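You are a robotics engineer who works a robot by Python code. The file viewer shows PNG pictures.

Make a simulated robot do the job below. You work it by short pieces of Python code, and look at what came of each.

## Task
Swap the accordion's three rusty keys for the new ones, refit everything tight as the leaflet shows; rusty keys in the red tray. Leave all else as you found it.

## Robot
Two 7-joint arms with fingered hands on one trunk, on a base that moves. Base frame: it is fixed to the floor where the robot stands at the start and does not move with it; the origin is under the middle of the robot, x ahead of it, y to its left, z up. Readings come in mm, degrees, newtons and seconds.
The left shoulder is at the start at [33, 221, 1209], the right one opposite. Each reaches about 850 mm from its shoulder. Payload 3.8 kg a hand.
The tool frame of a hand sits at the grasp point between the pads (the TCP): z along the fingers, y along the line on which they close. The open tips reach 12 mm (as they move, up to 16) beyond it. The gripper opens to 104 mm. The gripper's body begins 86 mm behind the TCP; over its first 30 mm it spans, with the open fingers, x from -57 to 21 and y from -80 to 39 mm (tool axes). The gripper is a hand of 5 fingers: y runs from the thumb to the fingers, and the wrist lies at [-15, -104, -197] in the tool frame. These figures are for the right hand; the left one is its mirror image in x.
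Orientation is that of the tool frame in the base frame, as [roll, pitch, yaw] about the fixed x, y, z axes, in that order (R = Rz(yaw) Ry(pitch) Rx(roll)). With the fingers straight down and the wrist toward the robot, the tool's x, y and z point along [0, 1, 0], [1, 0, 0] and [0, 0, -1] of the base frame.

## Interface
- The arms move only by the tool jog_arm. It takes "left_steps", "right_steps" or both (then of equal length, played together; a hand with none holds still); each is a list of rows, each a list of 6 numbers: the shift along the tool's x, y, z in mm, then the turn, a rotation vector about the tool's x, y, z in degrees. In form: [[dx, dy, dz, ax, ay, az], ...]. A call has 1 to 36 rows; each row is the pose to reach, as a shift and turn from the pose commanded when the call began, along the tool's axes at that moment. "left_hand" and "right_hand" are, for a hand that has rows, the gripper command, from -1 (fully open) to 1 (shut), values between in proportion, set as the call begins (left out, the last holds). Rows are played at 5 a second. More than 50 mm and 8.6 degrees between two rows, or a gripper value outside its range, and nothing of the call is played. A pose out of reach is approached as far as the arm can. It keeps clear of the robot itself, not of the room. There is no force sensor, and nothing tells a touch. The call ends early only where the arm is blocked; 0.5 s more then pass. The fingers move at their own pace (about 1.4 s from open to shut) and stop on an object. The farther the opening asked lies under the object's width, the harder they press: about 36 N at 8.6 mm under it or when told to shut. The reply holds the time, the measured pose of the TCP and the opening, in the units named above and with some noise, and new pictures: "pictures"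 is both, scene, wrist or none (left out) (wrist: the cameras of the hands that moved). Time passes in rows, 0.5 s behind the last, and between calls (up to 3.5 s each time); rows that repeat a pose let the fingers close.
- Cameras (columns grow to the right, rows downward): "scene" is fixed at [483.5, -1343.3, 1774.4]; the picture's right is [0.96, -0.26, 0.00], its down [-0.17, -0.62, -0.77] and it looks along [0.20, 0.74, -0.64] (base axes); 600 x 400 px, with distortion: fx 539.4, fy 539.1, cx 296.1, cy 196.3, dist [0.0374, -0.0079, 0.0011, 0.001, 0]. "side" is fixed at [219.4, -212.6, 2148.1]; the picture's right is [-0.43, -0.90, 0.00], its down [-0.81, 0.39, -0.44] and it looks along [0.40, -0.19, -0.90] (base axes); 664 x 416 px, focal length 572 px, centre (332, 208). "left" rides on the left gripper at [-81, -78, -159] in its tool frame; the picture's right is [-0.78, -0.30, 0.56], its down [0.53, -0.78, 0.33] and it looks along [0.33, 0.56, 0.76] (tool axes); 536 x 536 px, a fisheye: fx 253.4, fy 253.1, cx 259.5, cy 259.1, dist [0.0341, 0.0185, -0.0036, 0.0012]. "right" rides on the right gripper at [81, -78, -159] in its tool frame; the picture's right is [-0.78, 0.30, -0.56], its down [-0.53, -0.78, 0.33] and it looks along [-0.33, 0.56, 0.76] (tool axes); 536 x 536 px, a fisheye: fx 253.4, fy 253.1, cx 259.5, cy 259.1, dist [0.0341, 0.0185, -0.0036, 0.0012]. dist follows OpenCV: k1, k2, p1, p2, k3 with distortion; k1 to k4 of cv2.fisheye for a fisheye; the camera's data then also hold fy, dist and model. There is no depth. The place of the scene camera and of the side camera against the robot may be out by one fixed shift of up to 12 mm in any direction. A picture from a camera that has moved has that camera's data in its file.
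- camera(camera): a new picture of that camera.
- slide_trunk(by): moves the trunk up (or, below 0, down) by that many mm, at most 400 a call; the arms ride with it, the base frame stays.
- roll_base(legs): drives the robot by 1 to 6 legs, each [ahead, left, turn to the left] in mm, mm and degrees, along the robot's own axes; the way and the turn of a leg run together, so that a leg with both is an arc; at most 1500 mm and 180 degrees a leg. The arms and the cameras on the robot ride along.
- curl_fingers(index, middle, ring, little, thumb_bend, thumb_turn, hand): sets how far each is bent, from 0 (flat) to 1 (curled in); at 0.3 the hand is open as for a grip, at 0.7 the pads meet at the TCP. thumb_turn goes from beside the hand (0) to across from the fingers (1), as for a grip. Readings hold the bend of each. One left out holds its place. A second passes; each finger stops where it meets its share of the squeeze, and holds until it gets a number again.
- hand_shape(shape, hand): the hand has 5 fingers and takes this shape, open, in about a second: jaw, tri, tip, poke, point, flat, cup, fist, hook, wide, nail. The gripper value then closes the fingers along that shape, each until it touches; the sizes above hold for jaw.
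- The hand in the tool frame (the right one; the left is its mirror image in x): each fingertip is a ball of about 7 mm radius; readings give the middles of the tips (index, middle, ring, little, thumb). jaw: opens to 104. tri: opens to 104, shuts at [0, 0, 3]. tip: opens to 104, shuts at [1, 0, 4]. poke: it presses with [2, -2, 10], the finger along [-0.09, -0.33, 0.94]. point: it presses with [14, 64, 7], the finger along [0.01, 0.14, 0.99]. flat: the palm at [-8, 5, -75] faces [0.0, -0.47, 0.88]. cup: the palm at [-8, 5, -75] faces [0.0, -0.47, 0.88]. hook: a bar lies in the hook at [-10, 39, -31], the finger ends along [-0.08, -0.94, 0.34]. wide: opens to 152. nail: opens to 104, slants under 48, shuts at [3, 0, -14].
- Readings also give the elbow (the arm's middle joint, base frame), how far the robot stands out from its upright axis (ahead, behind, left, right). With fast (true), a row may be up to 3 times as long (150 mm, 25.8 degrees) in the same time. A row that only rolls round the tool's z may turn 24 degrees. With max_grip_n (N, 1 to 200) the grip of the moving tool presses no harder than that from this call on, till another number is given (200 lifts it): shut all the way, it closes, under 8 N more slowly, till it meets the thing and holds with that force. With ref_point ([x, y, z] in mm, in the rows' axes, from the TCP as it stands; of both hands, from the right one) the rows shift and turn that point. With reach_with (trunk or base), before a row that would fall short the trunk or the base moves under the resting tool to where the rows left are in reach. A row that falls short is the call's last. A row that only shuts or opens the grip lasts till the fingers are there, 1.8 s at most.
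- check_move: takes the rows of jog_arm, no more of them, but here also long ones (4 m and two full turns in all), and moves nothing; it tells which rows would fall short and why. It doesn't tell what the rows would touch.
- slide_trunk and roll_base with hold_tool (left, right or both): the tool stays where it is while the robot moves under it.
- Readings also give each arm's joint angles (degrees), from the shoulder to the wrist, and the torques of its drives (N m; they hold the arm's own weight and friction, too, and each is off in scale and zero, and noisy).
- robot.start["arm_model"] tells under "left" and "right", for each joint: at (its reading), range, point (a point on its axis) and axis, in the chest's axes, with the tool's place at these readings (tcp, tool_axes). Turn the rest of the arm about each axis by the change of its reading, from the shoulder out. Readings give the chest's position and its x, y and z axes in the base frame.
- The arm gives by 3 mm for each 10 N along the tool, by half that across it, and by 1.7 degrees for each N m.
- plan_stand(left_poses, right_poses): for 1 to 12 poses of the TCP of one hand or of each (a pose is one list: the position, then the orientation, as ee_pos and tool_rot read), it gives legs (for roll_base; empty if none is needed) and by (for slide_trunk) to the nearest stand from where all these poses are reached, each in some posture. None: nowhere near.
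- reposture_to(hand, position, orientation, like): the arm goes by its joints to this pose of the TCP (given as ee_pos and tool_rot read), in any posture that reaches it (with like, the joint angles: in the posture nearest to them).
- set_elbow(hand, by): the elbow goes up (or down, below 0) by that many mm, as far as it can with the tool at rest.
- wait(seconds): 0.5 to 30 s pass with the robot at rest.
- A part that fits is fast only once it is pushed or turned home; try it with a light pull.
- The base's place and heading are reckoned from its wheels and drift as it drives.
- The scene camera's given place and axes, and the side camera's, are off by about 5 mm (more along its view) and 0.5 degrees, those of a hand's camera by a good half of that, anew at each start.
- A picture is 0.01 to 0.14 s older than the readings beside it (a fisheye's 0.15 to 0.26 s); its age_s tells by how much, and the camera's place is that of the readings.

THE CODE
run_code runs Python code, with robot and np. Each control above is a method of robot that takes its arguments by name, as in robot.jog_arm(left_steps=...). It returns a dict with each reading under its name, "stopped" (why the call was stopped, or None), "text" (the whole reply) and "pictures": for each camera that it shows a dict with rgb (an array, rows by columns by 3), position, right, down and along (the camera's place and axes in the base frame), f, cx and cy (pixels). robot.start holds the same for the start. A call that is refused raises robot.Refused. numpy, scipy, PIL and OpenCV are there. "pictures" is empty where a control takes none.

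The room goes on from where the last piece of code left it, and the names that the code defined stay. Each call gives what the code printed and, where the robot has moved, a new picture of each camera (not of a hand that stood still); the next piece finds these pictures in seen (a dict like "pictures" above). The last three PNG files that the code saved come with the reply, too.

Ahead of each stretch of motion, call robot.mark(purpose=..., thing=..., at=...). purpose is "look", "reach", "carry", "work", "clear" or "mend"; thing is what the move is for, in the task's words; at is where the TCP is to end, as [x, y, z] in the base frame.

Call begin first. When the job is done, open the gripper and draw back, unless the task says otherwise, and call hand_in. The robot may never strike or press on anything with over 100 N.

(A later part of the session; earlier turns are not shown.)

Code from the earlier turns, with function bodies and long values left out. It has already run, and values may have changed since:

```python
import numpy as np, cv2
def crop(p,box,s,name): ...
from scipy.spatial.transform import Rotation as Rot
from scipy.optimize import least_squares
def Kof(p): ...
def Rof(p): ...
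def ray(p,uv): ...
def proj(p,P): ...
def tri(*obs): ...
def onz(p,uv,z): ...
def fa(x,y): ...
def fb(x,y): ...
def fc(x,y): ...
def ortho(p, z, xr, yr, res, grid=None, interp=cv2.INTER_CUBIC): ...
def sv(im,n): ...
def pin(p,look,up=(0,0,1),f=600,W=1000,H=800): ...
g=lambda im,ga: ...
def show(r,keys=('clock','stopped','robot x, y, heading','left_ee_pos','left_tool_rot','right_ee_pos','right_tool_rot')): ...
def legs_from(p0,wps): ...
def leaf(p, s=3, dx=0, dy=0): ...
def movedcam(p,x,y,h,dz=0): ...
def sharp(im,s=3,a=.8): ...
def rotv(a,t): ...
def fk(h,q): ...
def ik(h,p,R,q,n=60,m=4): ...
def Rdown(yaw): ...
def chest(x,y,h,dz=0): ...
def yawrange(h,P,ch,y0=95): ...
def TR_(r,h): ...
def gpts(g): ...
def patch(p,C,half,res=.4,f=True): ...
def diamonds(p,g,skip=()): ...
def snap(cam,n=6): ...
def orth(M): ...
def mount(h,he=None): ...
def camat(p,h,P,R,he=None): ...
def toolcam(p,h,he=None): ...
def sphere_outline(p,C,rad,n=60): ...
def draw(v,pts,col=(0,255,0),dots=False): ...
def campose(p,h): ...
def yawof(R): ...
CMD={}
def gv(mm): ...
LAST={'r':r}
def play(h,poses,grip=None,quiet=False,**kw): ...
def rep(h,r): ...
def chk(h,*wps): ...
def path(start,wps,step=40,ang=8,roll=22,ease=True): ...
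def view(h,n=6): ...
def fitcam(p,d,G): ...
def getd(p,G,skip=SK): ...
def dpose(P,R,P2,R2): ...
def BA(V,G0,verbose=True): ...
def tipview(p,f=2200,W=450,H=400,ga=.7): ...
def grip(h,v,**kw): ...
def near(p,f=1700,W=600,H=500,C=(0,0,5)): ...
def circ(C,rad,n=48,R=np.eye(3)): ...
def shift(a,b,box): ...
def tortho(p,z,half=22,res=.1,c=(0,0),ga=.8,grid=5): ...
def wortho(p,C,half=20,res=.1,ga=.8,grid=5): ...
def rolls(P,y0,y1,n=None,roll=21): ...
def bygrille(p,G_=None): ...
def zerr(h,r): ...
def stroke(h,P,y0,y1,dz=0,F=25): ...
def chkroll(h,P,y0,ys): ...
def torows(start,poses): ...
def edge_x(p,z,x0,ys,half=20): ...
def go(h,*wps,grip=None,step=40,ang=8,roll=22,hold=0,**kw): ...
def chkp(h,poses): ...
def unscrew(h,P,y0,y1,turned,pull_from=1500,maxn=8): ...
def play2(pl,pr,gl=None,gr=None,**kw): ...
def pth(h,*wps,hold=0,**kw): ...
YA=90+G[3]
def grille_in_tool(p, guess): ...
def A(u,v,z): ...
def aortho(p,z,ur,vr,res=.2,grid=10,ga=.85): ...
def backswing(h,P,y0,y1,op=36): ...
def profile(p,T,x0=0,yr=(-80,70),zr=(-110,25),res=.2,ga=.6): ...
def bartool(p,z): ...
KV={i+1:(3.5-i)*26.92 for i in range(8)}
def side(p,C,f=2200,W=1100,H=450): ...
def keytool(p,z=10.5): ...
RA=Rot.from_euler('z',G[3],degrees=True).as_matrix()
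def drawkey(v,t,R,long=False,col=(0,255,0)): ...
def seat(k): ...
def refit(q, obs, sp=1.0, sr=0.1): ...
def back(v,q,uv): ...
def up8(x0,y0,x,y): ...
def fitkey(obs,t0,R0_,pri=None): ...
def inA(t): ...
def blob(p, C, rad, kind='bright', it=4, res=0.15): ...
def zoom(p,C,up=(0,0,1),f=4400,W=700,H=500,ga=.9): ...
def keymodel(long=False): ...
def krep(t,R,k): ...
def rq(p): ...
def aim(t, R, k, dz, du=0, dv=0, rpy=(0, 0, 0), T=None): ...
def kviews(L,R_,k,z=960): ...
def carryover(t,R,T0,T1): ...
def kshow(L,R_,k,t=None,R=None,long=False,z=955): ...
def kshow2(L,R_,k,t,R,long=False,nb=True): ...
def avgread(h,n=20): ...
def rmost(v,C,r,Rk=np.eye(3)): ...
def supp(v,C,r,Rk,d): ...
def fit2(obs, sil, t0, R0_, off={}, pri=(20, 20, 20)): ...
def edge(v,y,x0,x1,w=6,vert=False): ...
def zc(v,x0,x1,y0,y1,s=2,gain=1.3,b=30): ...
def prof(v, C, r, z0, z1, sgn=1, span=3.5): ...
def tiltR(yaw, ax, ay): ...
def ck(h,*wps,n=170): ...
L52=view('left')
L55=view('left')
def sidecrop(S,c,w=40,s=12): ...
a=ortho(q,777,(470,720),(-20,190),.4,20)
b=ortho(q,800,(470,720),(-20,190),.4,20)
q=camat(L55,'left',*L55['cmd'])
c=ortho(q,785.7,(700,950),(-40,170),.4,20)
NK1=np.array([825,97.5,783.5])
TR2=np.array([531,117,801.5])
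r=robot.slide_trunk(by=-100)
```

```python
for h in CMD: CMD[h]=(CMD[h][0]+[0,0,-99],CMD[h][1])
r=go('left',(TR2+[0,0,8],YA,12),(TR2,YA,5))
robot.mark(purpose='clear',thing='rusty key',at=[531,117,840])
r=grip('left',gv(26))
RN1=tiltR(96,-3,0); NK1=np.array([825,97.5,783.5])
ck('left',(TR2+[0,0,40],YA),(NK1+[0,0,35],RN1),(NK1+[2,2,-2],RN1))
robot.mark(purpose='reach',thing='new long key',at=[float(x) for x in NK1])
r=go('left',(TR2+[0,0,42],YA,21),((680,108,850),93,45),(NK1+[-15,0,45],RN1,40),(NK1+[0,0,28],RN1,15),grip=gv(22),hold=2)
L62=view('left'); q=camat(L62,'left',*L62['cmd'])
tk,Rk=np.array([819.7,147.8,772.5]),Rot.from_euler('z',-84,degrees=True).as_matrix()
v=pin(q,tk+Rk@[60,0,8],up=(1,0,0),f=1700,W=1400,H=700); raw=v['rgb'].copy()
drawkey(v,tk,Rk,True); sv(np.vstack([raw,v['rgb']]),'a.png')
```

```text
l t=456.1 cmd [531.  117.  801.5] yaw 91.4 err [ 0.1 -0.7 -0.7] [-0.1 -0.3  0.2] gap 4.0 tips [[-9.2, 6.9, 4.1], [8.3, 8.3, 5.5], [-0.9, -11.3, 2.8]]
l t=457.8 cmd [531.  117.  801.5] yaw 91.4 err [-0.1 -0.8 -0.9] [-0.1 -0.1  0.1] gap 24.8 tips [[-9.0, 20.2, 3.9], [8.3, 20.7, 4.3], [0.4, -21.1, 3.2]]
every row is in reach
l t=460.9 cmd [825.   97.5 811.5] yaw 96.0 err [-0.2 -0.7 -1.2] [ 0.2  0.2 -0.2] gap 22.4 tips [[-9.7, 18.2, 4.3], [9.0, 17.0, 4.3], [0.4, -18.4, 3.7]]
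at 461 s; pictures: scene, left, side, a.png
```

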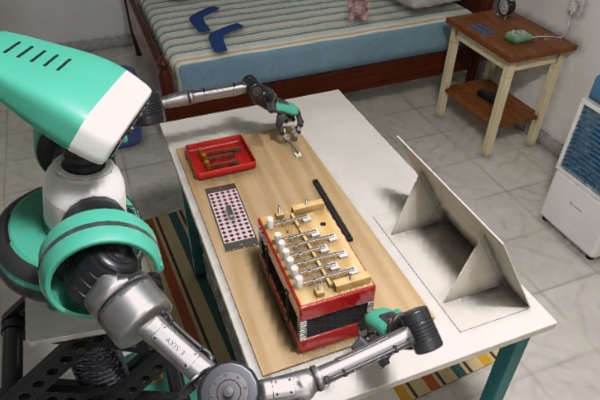

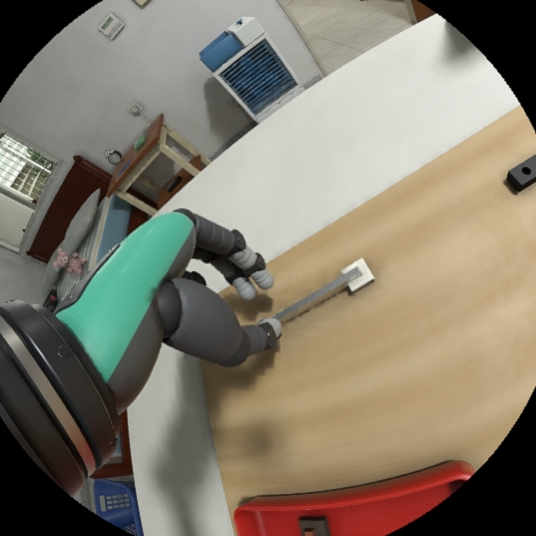

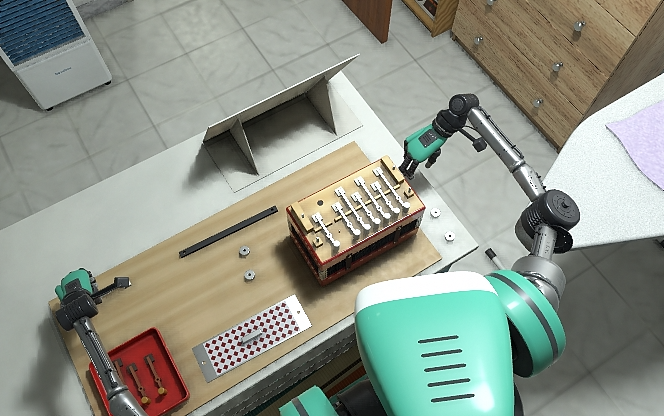

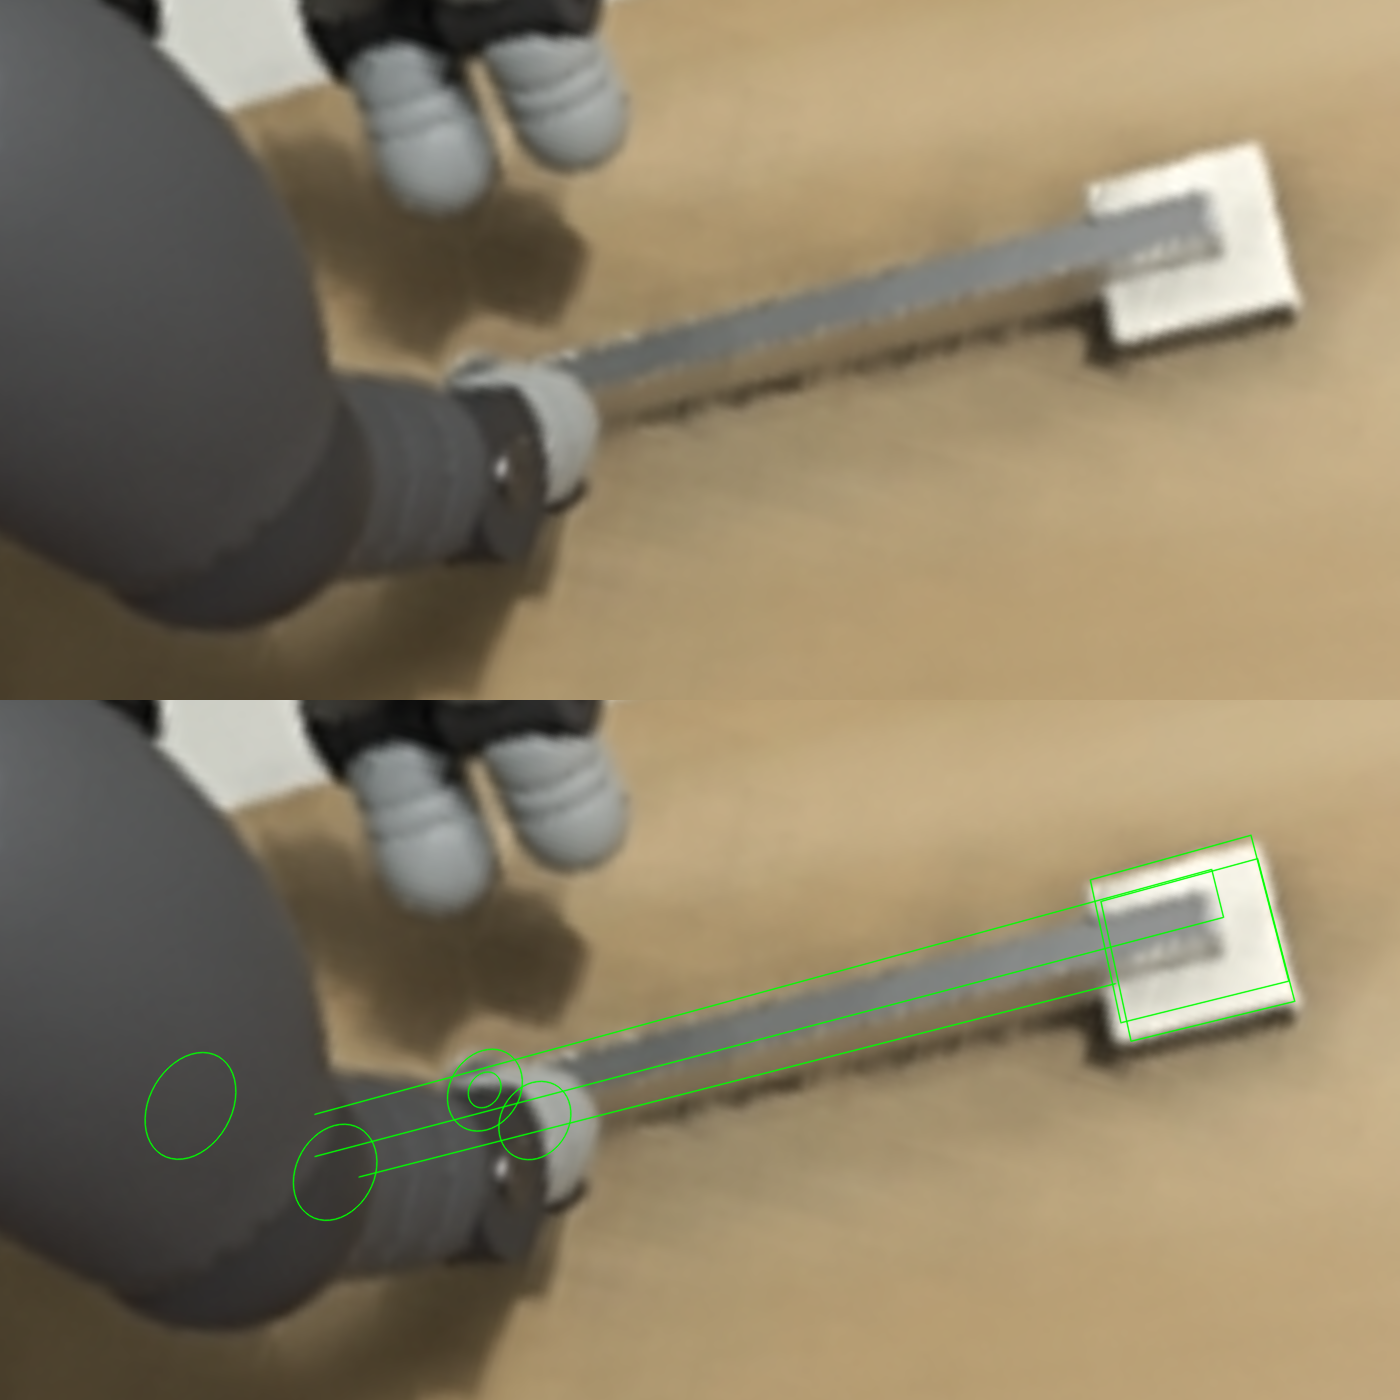

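```python
for h in CMD: CMD[h]=(CMD[h][0]+[0,0,-1],CMD[h][1])
RN1=tiltR(95.3,-3,0); NK1=np.array([824.2,96.8,782.8])
r=go('left',(NK1+[0,0,8],RN1,10),(NK1,RN1,4))
r=grip('left',1,max_grip_n=18)
L63=view('left')
robot.mark(purpose='carry',thing='new long key',at=[float(x) for x in A(-49,KV[2],950)])
r=go('left',(NK1+[0,0,10],RN1,5),(NK1+[-10,-5,45],RN1,18),hold=1)
L64=view('left')
tk,Rk=np.array([819.5,147.6,772.5]),Rot.from_euler('z',-84.7,degrees=True).as_matrix()
t,R=carryover(tk,Rk,(NK1,RN1),CMD['left'])
out=[]
for L,(a,b) in((L63,(tk,Rk)),(L64,(t,R))):
    v=pin(camat(L,'left',*L['cmd']),a+b@[65,0,8],up=(1,0,0),f=1600,W=1400,H=600); drawkey(v,a,b,True); out.append(v['rgb'])
sv(np.vstack(out),'a.png')
```

```text
l t=462.6 cmd [824.2  96.8 782.8] yaw 95.3 err [-0.9 -0.3  0.1] [0.3 0.2 0. ] gap 22.4 tips [[-9.7, 18.2, 4.3], [9.0, 17.0, 4.3], [0.4, -18.4, 3.7]]
l t=463.9 cmd [824.2  96.8 782.8] yaw 95.3 err [-0.9 -0.5  0.1] [0.3 0.2 0. ] gap 1.8 tips [[-9.5, 6.8, 3.7], [7.4, 6.4, 3.7], [-0.1, -10.1, 3.5]]
l t=465.6 cmd [814.2  91.8 827.8] yaw 95.3 err [-0.9 -0.3  1.4] [0.3 0.2 0. ] gap 0.0 tips [[-9.5, 6.8, 3.7], [6.8, 5.8, 3.8], [-0.8, -9.0, 2.5]]
at 466 s; pictures: scene, left, side, a.png
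```

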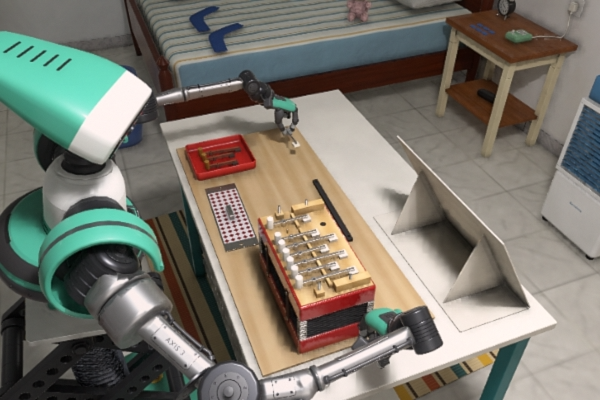

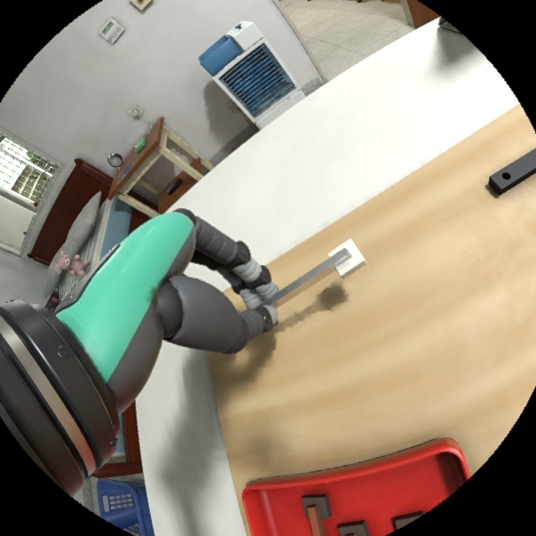

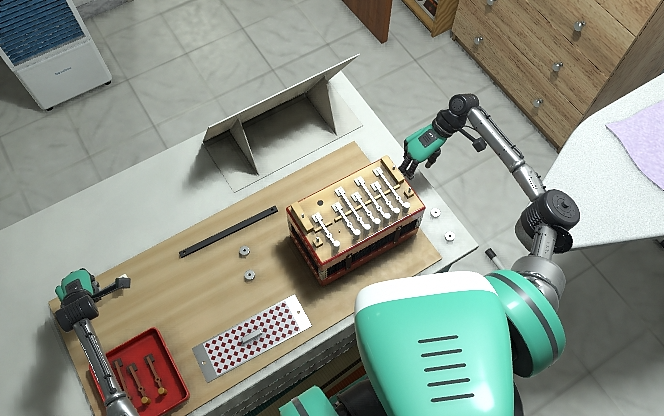

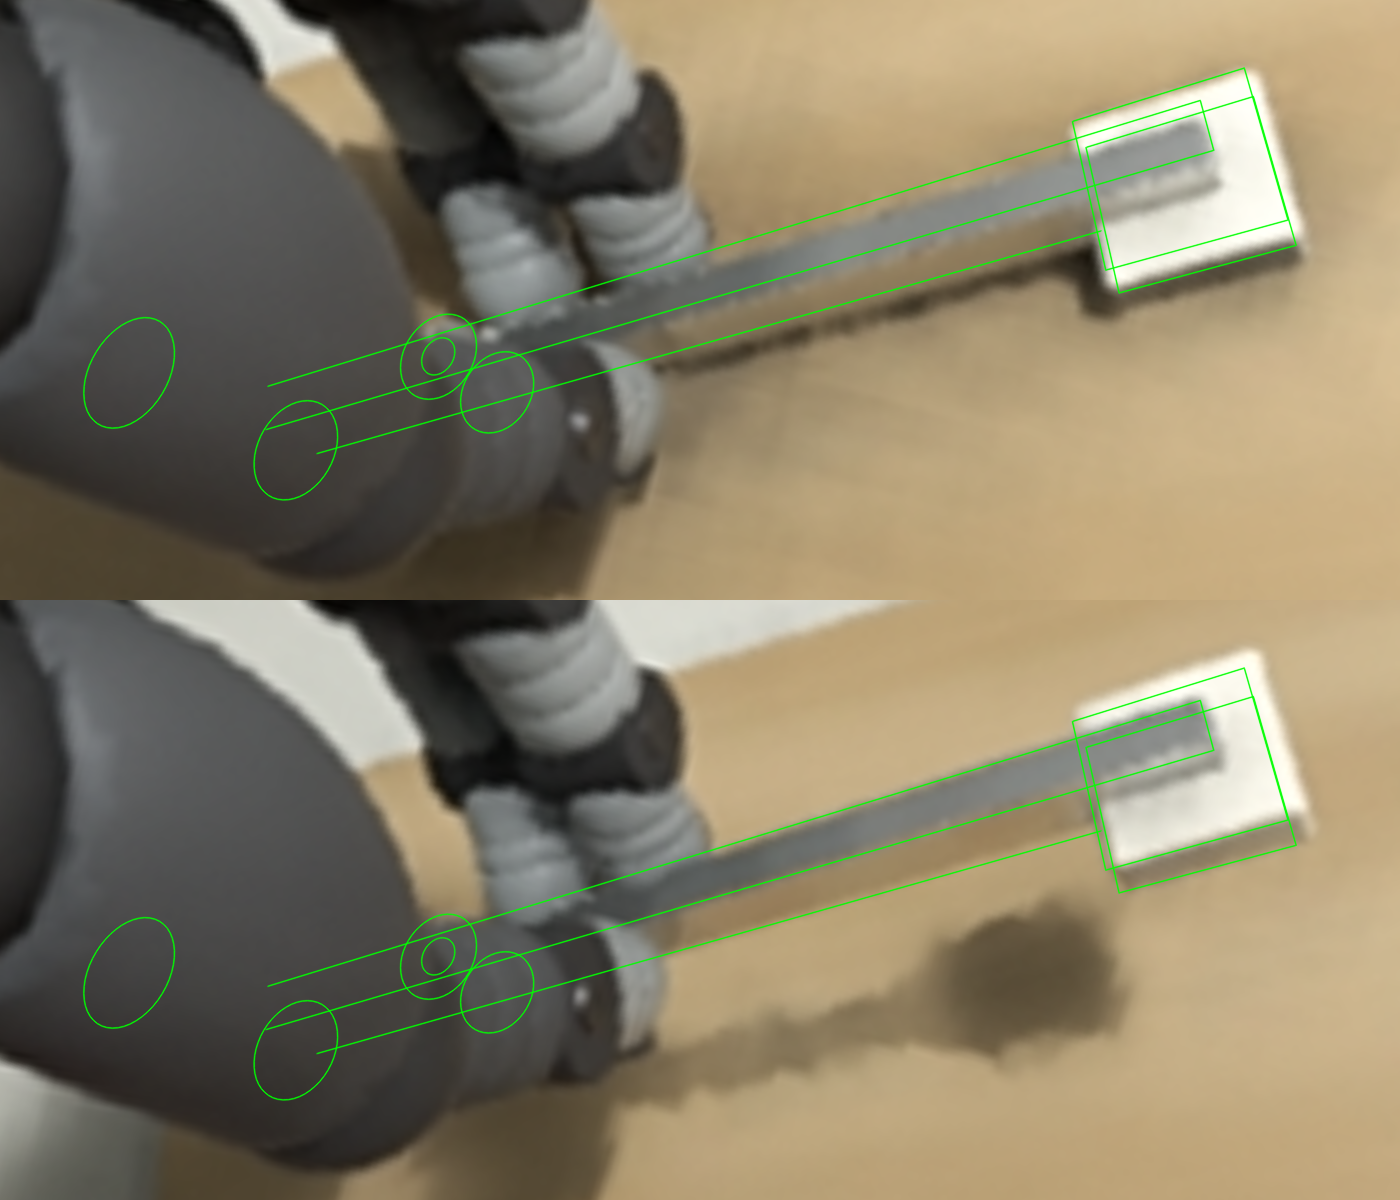

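```python
T0=CMD['left']; P1,R1=aim(t,R,2,14,du=0,dv=0,rpy=(0,0,0)); print(P1,Rot.from_matrix(R1).as_euler('xyz',degrees=True))
W=[((740,-60,930),tiltR(112,-3,0),40),((670,-330,1005),tiltR(158,-3,0),40),(P1+[0,0,30],R1,35),(P1,R1,12)]
tt=robot.check_move(left_steps=torows(CMD['left'],[(np.array(w[0],float),w[1]) for w in W]+[(P1+[0,0,-26],R1)]))['text']; print(tt[:400])
if tt.startswith('every'):
    r=go('left',*W,hold=2)
    t,R=carryover(t,R,T0,CMD['left']); krep(t,R,2)
    L65=view('left'); R65=view('right')
    def kv2(L,R_): return pin(rq(R_),A(-40,KV[2],958),f=3000,W=1400,H=500),pin(camat(L,'left',*L['cmd']),A(-35,KV[2],950),up=(1,0,0),f=1500,W=800,H=1200)
    def ks2(L,R_,t,R):
        v1,v2=kv2(L,R_); raw=[v1['rgb'].copy(),v2['rgb'].copy()]
        for v in(v1,v2):
            drawkey(v,t,R,True); draw(v,np.array([A(-68,KV[2],933),A(-68,KV[2],945.6)]),(255,0,0))
            for j in (1,3,4)+((8,) if v is v1 else ()):
                for l in keymodel(j%2==0)[:4]+keymodel(j%2==0)[-1:]: draw(v,l@RA.T+seat(j)[0],(0,0,255))
        sv(np.vstack([raw[0],v1['rgb']]),'a.png'); sv(np.hstack([raw[1],v2['rgb']]),'b.png'); return kv2(L,R_)
    v1,v2=ks2(L65,R65,t,R)
```

```text
[ 654.05 -470.74  968.3 ] [ 177.     0.  -178.6]
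every row is in reach
left fingertips at the last pose, as now bent (base frame): [[662.0, -463.0, 939.0], [647.0, -465.0, 939.0], [629.0, -480.0, 1007.0], [617.0, -480.0, 1012.0], [655.0, -480.0, 939.0]]
l t=470.5 cmd [ 654.1 -470.7  968.3] yaw -178.6 err [0.  0.3 0.6] [ 0.1 -0.1  0. ] gap 0.0 tips [[-8.8, 8.6, 4.2], [6.8, 4.5, 2.9], [-2.8, -9.0, 2.6]]
origin [-100.    67.3  958. ] rpy [ 0.  0. -0.] hole-pin [-0. -0. 14.] pad [-12.  -0.  25.]
at 471 s; pictures: scene, left, side, a.png, b.png
```

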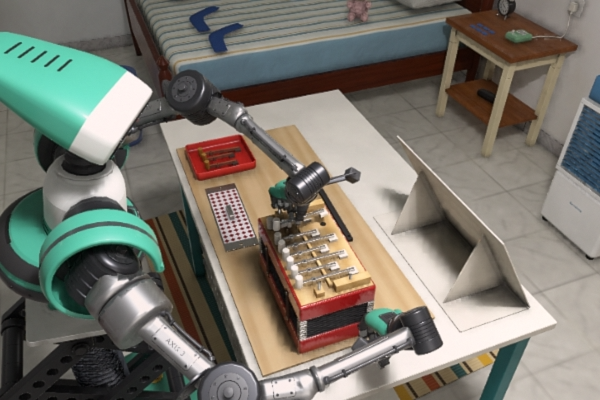

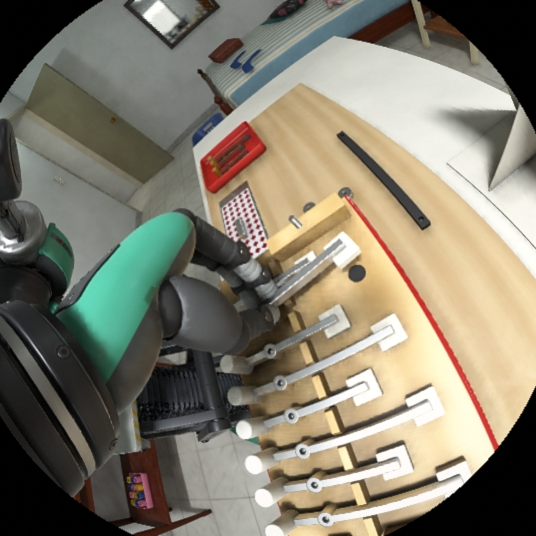

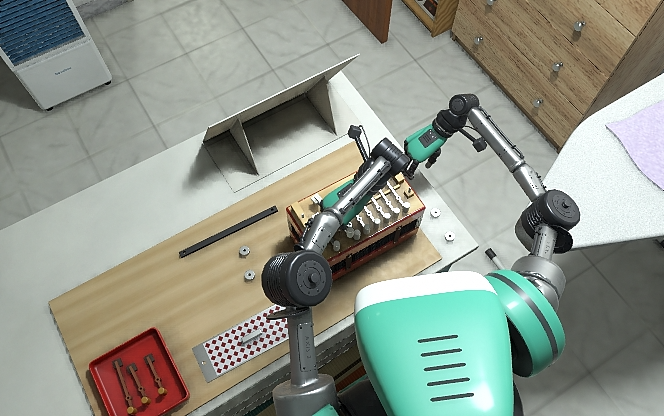

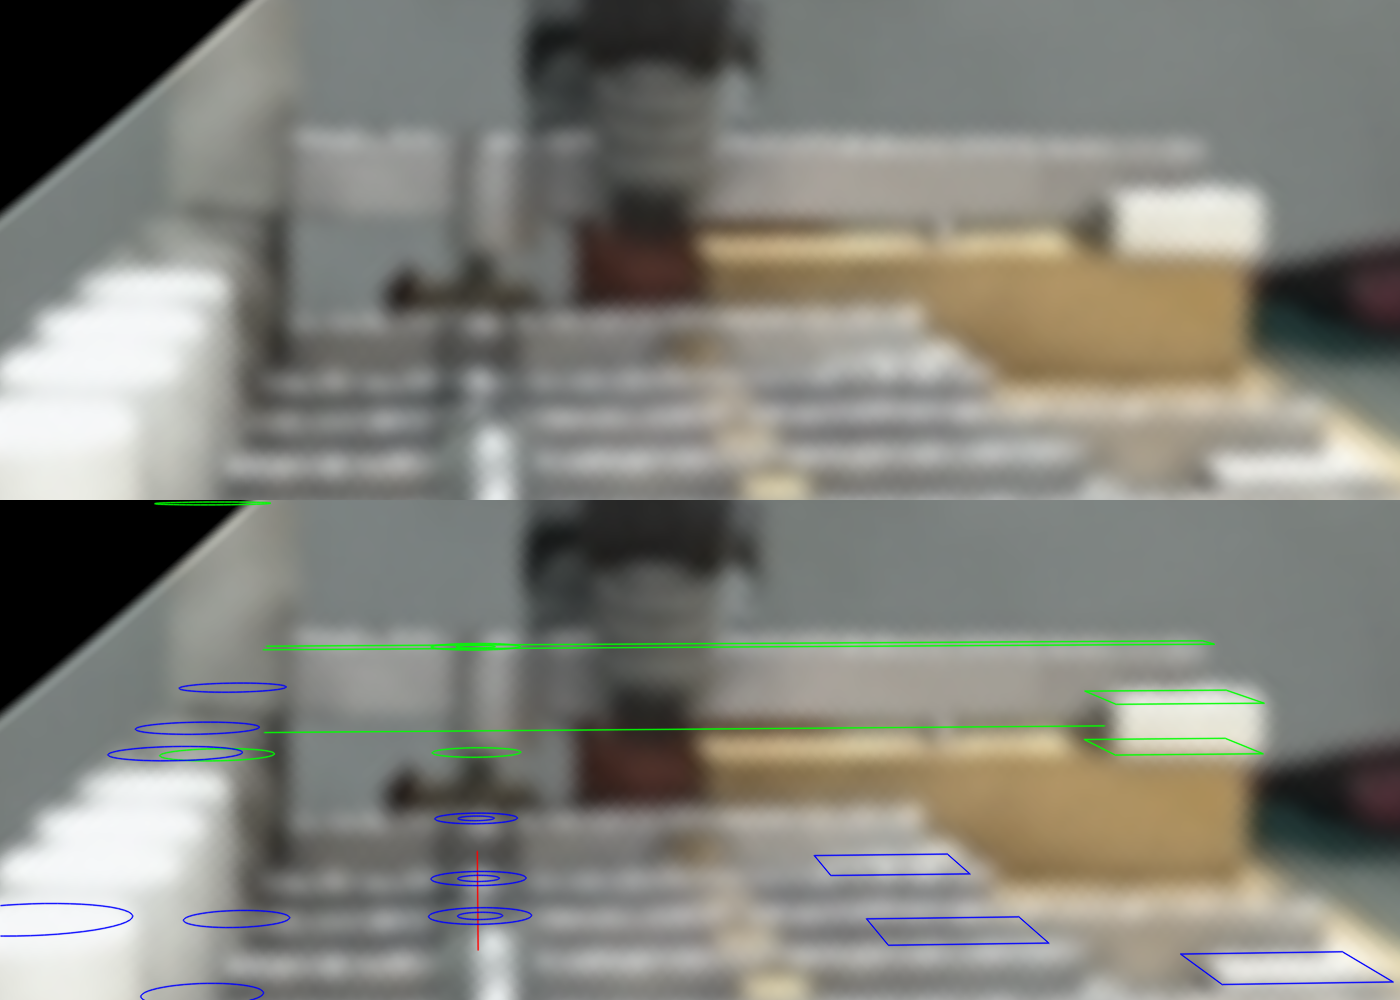

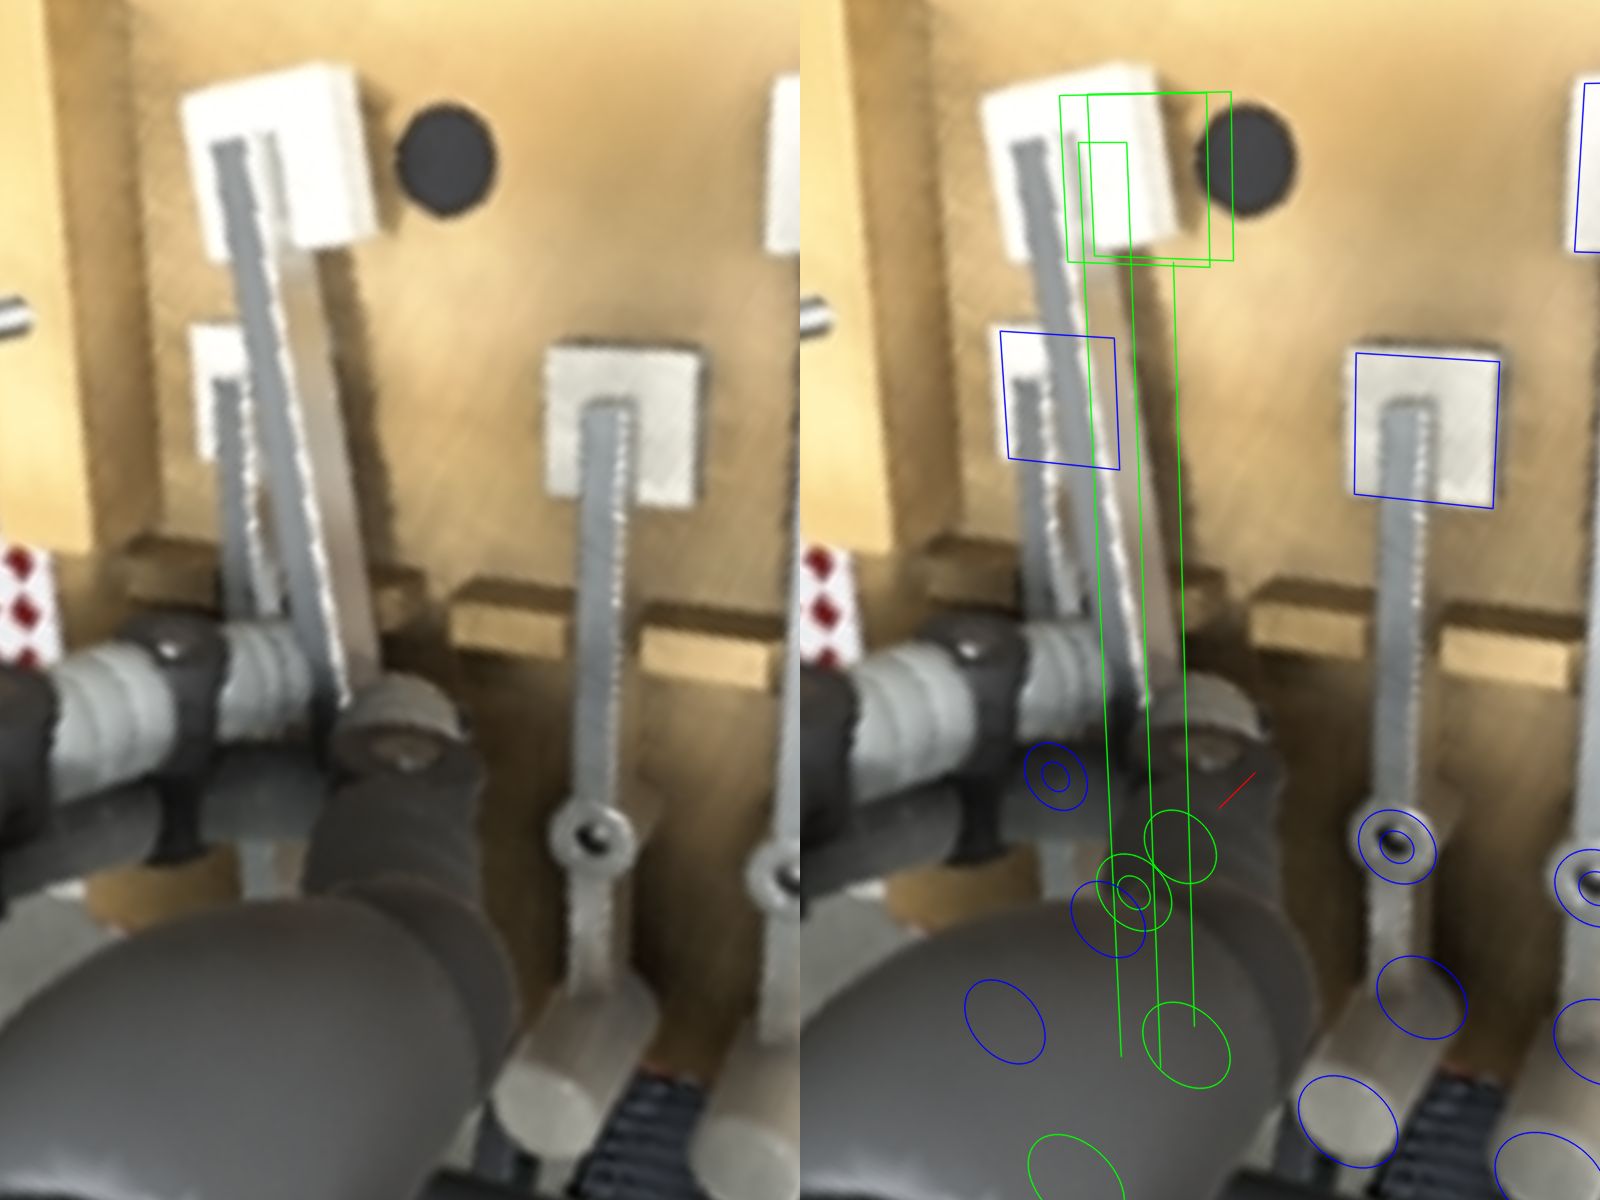

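```python
def linex(v,Xa,Xb,y):
    a,b=proj(v,np.array([Xa,Xb])); return a[0]+(b[0]-a[0])*(y-a[1])/(b[1]-a[1])
def liney(v,Xa,Xb,x):
    a,b=proj(v,np.array([Xa,Xb])); return a[1]+(b[1]-a[1])*(x-a[0])/(b[0]-a[0])
def rowp(v,y,x0,x1,w=5,st=4): return [(x,int(v['rgb'][y-w:y+w+1,x].mean())) for x in range(x0,x1,st)]
def ridge(v,y,x0,x1,w=8):
    pr=v['rgb'].astype(float).mean(2)[y-w:y+w+1,x0:x1].mean(0); m=np.clip(pr-(pr.max()-.4*(pr.max()-np.median(pr))),0,None); return round(x0+(np.arange(len(m))*m).sum()/m.sum(),1)
s3=seat(3)[0]
for y in(560,700,770):
    print('k3',y,'left',edge(v2,y,565,592),linex(v2,s3+RA@[40,2.5,12.7],s3+RA@[80,2.5,12.7],y).round(1),'ridge',ridge(v2,y,595,635),linex(v2,s3+RA@[40,-2.5,12.7],s3+RA@[80,-2.5,12.7],y).round(1))
for y,xl,xr,xb in((290,238,273,325),(500,277,310,357),(600,294,327,372),(680,308,341,380)):
    print('k2',y,'left',edge(v2,y,xl-14,xl+14,3),'ridge',ridge(v2,y,xr-18,xr+18,4),'bottom',edge(v2,y,xb-14,xb+14,3))
sv(zc(v1,130,800,60,480,2,2.0,60),'c.png')
sv(zc(v2,150,520,30,760,2,1.0,0),'d.png')
```

```text
k3 560 left 583.4 585.8 ridge 617.2 623.6
k3 700 left 576.0 583.0 ridge 612.9 619.6
k3 770 left 573.9 581.6 ridge 610.7 617.6
k2 290 left 233.5 ridge 274.3 bottom 319.4
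k2 500 left 271.9 ridge 309.1 bottom 353.6
k2 600 left 290.4 ridge 326.3 bottom 368.5
k2 680 left 310.0 ridge 341.3 bottom 388.6
at 471 s; pictures: c.png, d.png
```

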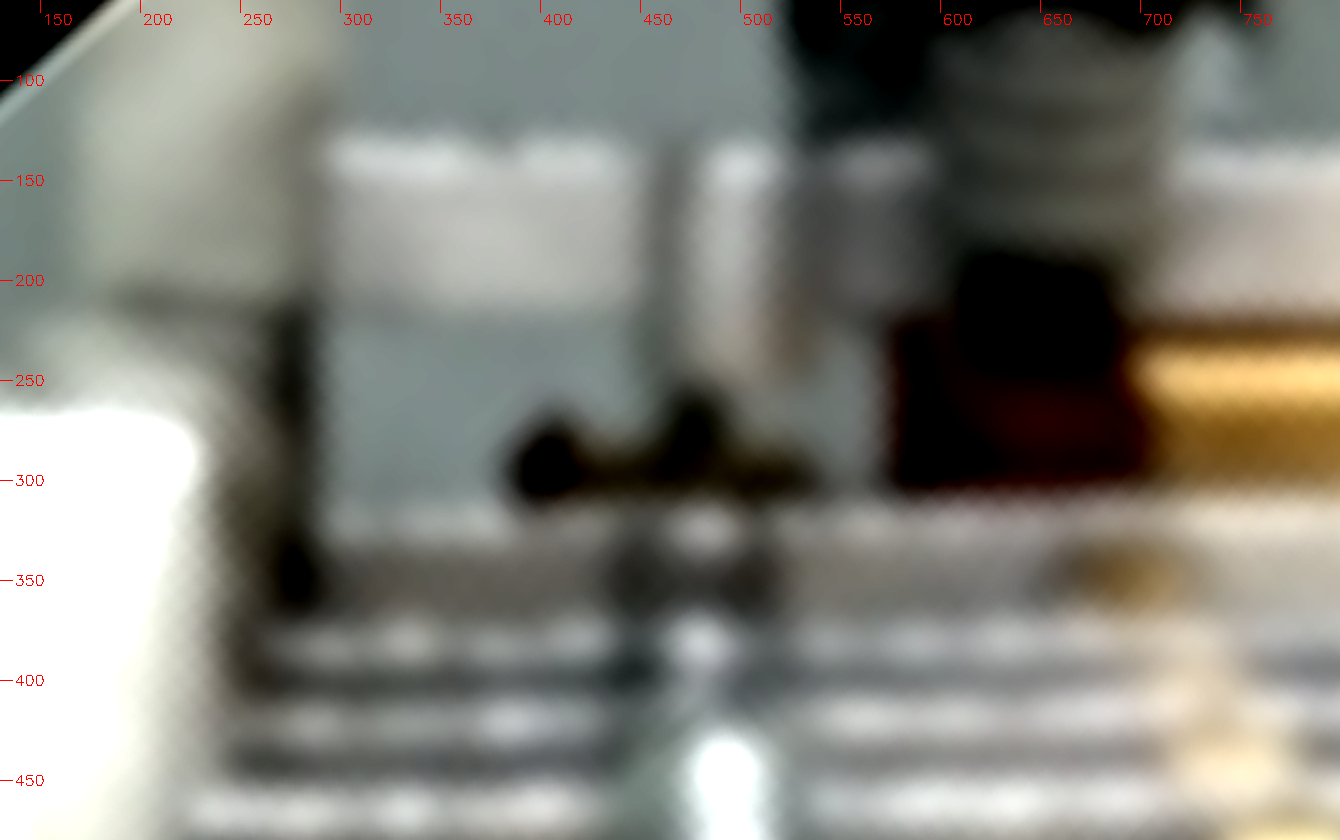

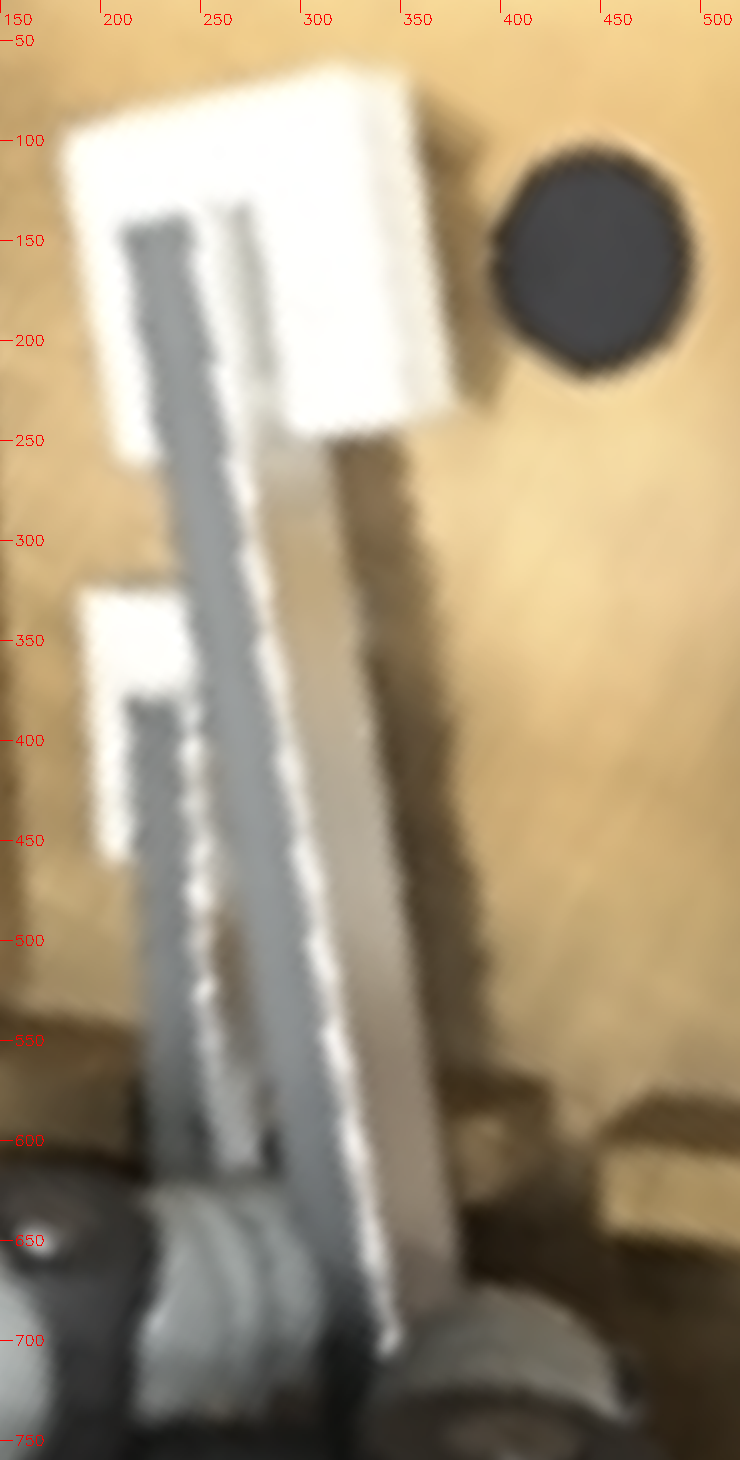

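```python
def fit3(obs,lines,t0,R0_,off={},pri=(20,20,20)):
    # lines: (view,Xa,Xb,'x'|'y',at,val,s)
    def f(x):
        Rk=Rot.from_rotvec(np.radians(x[3:])).as_matrix()@R0_; tt=t0+x[:3]; W=lambda X:Rk@np.array(X,float)+tt
        o=[(proj(v,W(X))[0]+off[id(v)]-np.array(uv,float))/np.array(s,float) for v,X,uv,s in obs]
        for v,a,b,m,at,val,s in lines:
            ox,oy=off[id(v)]
            o.append([((linex(v,W(a),W(b),at-oy)+ox if m=='x' else liney(v,W(a),W(b),at-ox)+oy)-val)/s])
        return np.r_[np.concatenate(o),x[:3]/50,x[3:]/np.array(pri)]
    s=least_squares(f,np.zeros(6)); Rk=Rot.from_rotvec(np.radians(s.x[3:])).as_matrix()@R0_
    print(s.fun[:-6].round(1),np.sqrt(np.diag(np.linalg.inv(s.jac.T@s.jac))).round(2))
    return t0+s.x[:3],Rk
def ridgey(v,x,y0,y1,w=25):
    pr=v['rgb'].astype(float).mean(2)[y0:y1,x-w:x+w+1].mean(1); m=np.clip(pr-(pr.max()-.4*(pr.max()-pr.min())),0,None); return round(y0+(np.arange(len(m))*m).sum()/m.sum(),1)
for k,y in((1,320),(3,380),(4,418)):
    s_=seat(k)[0]; print(k,[ (ridgey(v1,x,y-18,y+18),liney(v1,s_+RA@[0,-2.5,12.7],s_+RA@[80,-2.5,12.7],x).round(1)) for x in(370,600,850)])
print([ridgey(v1,x,118,175) for x in(370,800,950,1130)])
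LL=((40,2.5,12.7),(110,2.5,12.7)); LR=((40,-2.5,12.7),(110,-2.5,12.7)); LB=((40,-2.5,4.5),(110,-2.5,4.5))
off={id(v1):np.array([1.5,1.5]),id(v2):np.array([-6.7,-6])}
lines=[(v2,*LR,'x',y,x,1.2) for y,x in((290,274.3),(500,309.1),(600,326.3),(680,341.3))]+[(v2,*LB,'x',y,x,2) for y,x in((290,319.4),(500,353.6),(600,368.5))]+[(v2,*LL,'x',y,x,2.5) for y,x in((290,233.5),(500,271.9),(600,290.4))]
lines+=[(v1,*LR,'y',x,ridgey(v1,x,118,175),2) for x in(370,800,950,1130)]
obs=[(v1,(32,0,4),(491,218),(2,40)),(v1,(0,0,12),(231,150),(3,40)),(v1,(120,-9.7,0),(1189,256),(4,4)),(v2,(129.7,9.7,6.3),(183,98),4),(v2,(129.7,-9.7,0),(354,67),4),(v2,(110.3,-9.7,0),(379,233),4),(v2,(110.3,9.7,6.3),(211,262),4)]
t2,R2=fit3(obs,lines,t,R,off); krep(t2,R2,2)
```

```text
1 [(np.float64(322.1), np.float64(325.1)), (np.float64(325.9), np.float64(322.7)), (np.float64(323.3), np.float64(320.1))]
3 [(np.float64(381.9), np.float64(386.7)), (np.float64(380.9), np.float64(383.9)), (np.float64(367.4), np.float64(380.9))]
4 [(np.float64(420.9), np.float64(425.3)), (np.float64(418.9), np.float64(422.2)), (np.float64(411.0), np.float64(419.0))]
[np.float64(153.5), np.float64(153.4), np.float64(154.3), np.float64(150.5)]
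[ 0.2  0.2 -1.   0.2  0.8 -0.9  1.2 -0.7 -0.4 -0.7  0.   0.8  1.7 -0.1 -0.8  0.5  0.7 -0.3 -2.3 -1.8 -1.   1.8  1.5  1.3  0.  -0.2 -0.7  1.1] [0.15 0.45 0.28 1.03 0.21 0.25]
origin [-97.9   56.56 958.67] rpy [-4.85  0.94  9.  ] hole-pin [ 1.7  -5.74 14.14] pad [-11.     3.01  24.22]
at 471 s; pictures: none, as the robot has not moved
```

```python
tops=[edge(v1,x,112,150,w=25,vert=True) for x in(370,800,950,1130)]; print(tops)
print('k1 top edge',[ (edge(v1,x,300,325,w=20,vert=True),liney(v1,seat(1)[0]+RA@[0,2.5,13],seat(1)[0]+RA@[80,2.5,13],x).round(1)) for x in(330,610,850)])
off[id(v1)]=np.array([1.5,-3])
lines=lines[:10]+[(v1,*LR,'y',x,y+11,2) for x,y in zip((370,800,950,1130),tops)]
t2,R2=fit3(obs,lines,t,R,off); krep(t2,R2,2)
v1,v2=ks2(L65,R65,t2,R2)
```

```text
[np.float64(131.5), np.float64(133.0), np.float64(135.6), np.float64(137.0)]
k1 top edge [(np.float64(311.6), np.float64(318.4)), (np.float64(309.7), np.float64(315.5)), (np.float64(307.8), np.float64(313.1))]
[ 0.4 -0.1 -0.8 -0.1  0.6 -1.8  1.2 -0.4 -0.4 -0.6 -0.   0.9  1.7  0.1 -0.7  0.6  0.7 -0.3 -2.3 -1.9 -1.   1.8  1.4  1.2 -0.5  0.8  0.2  0.3] [0.16 0.45 0.28 1.03 0.21 0.25]
origin [-97.86  55.97 959.81] rpy [-4.56  1.53  9.32] hole-pin [ 1.7  -6.15 14.95] pad [-11.06   2.92  24.45]
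at 471 s; pictures: a.png, b.png
```

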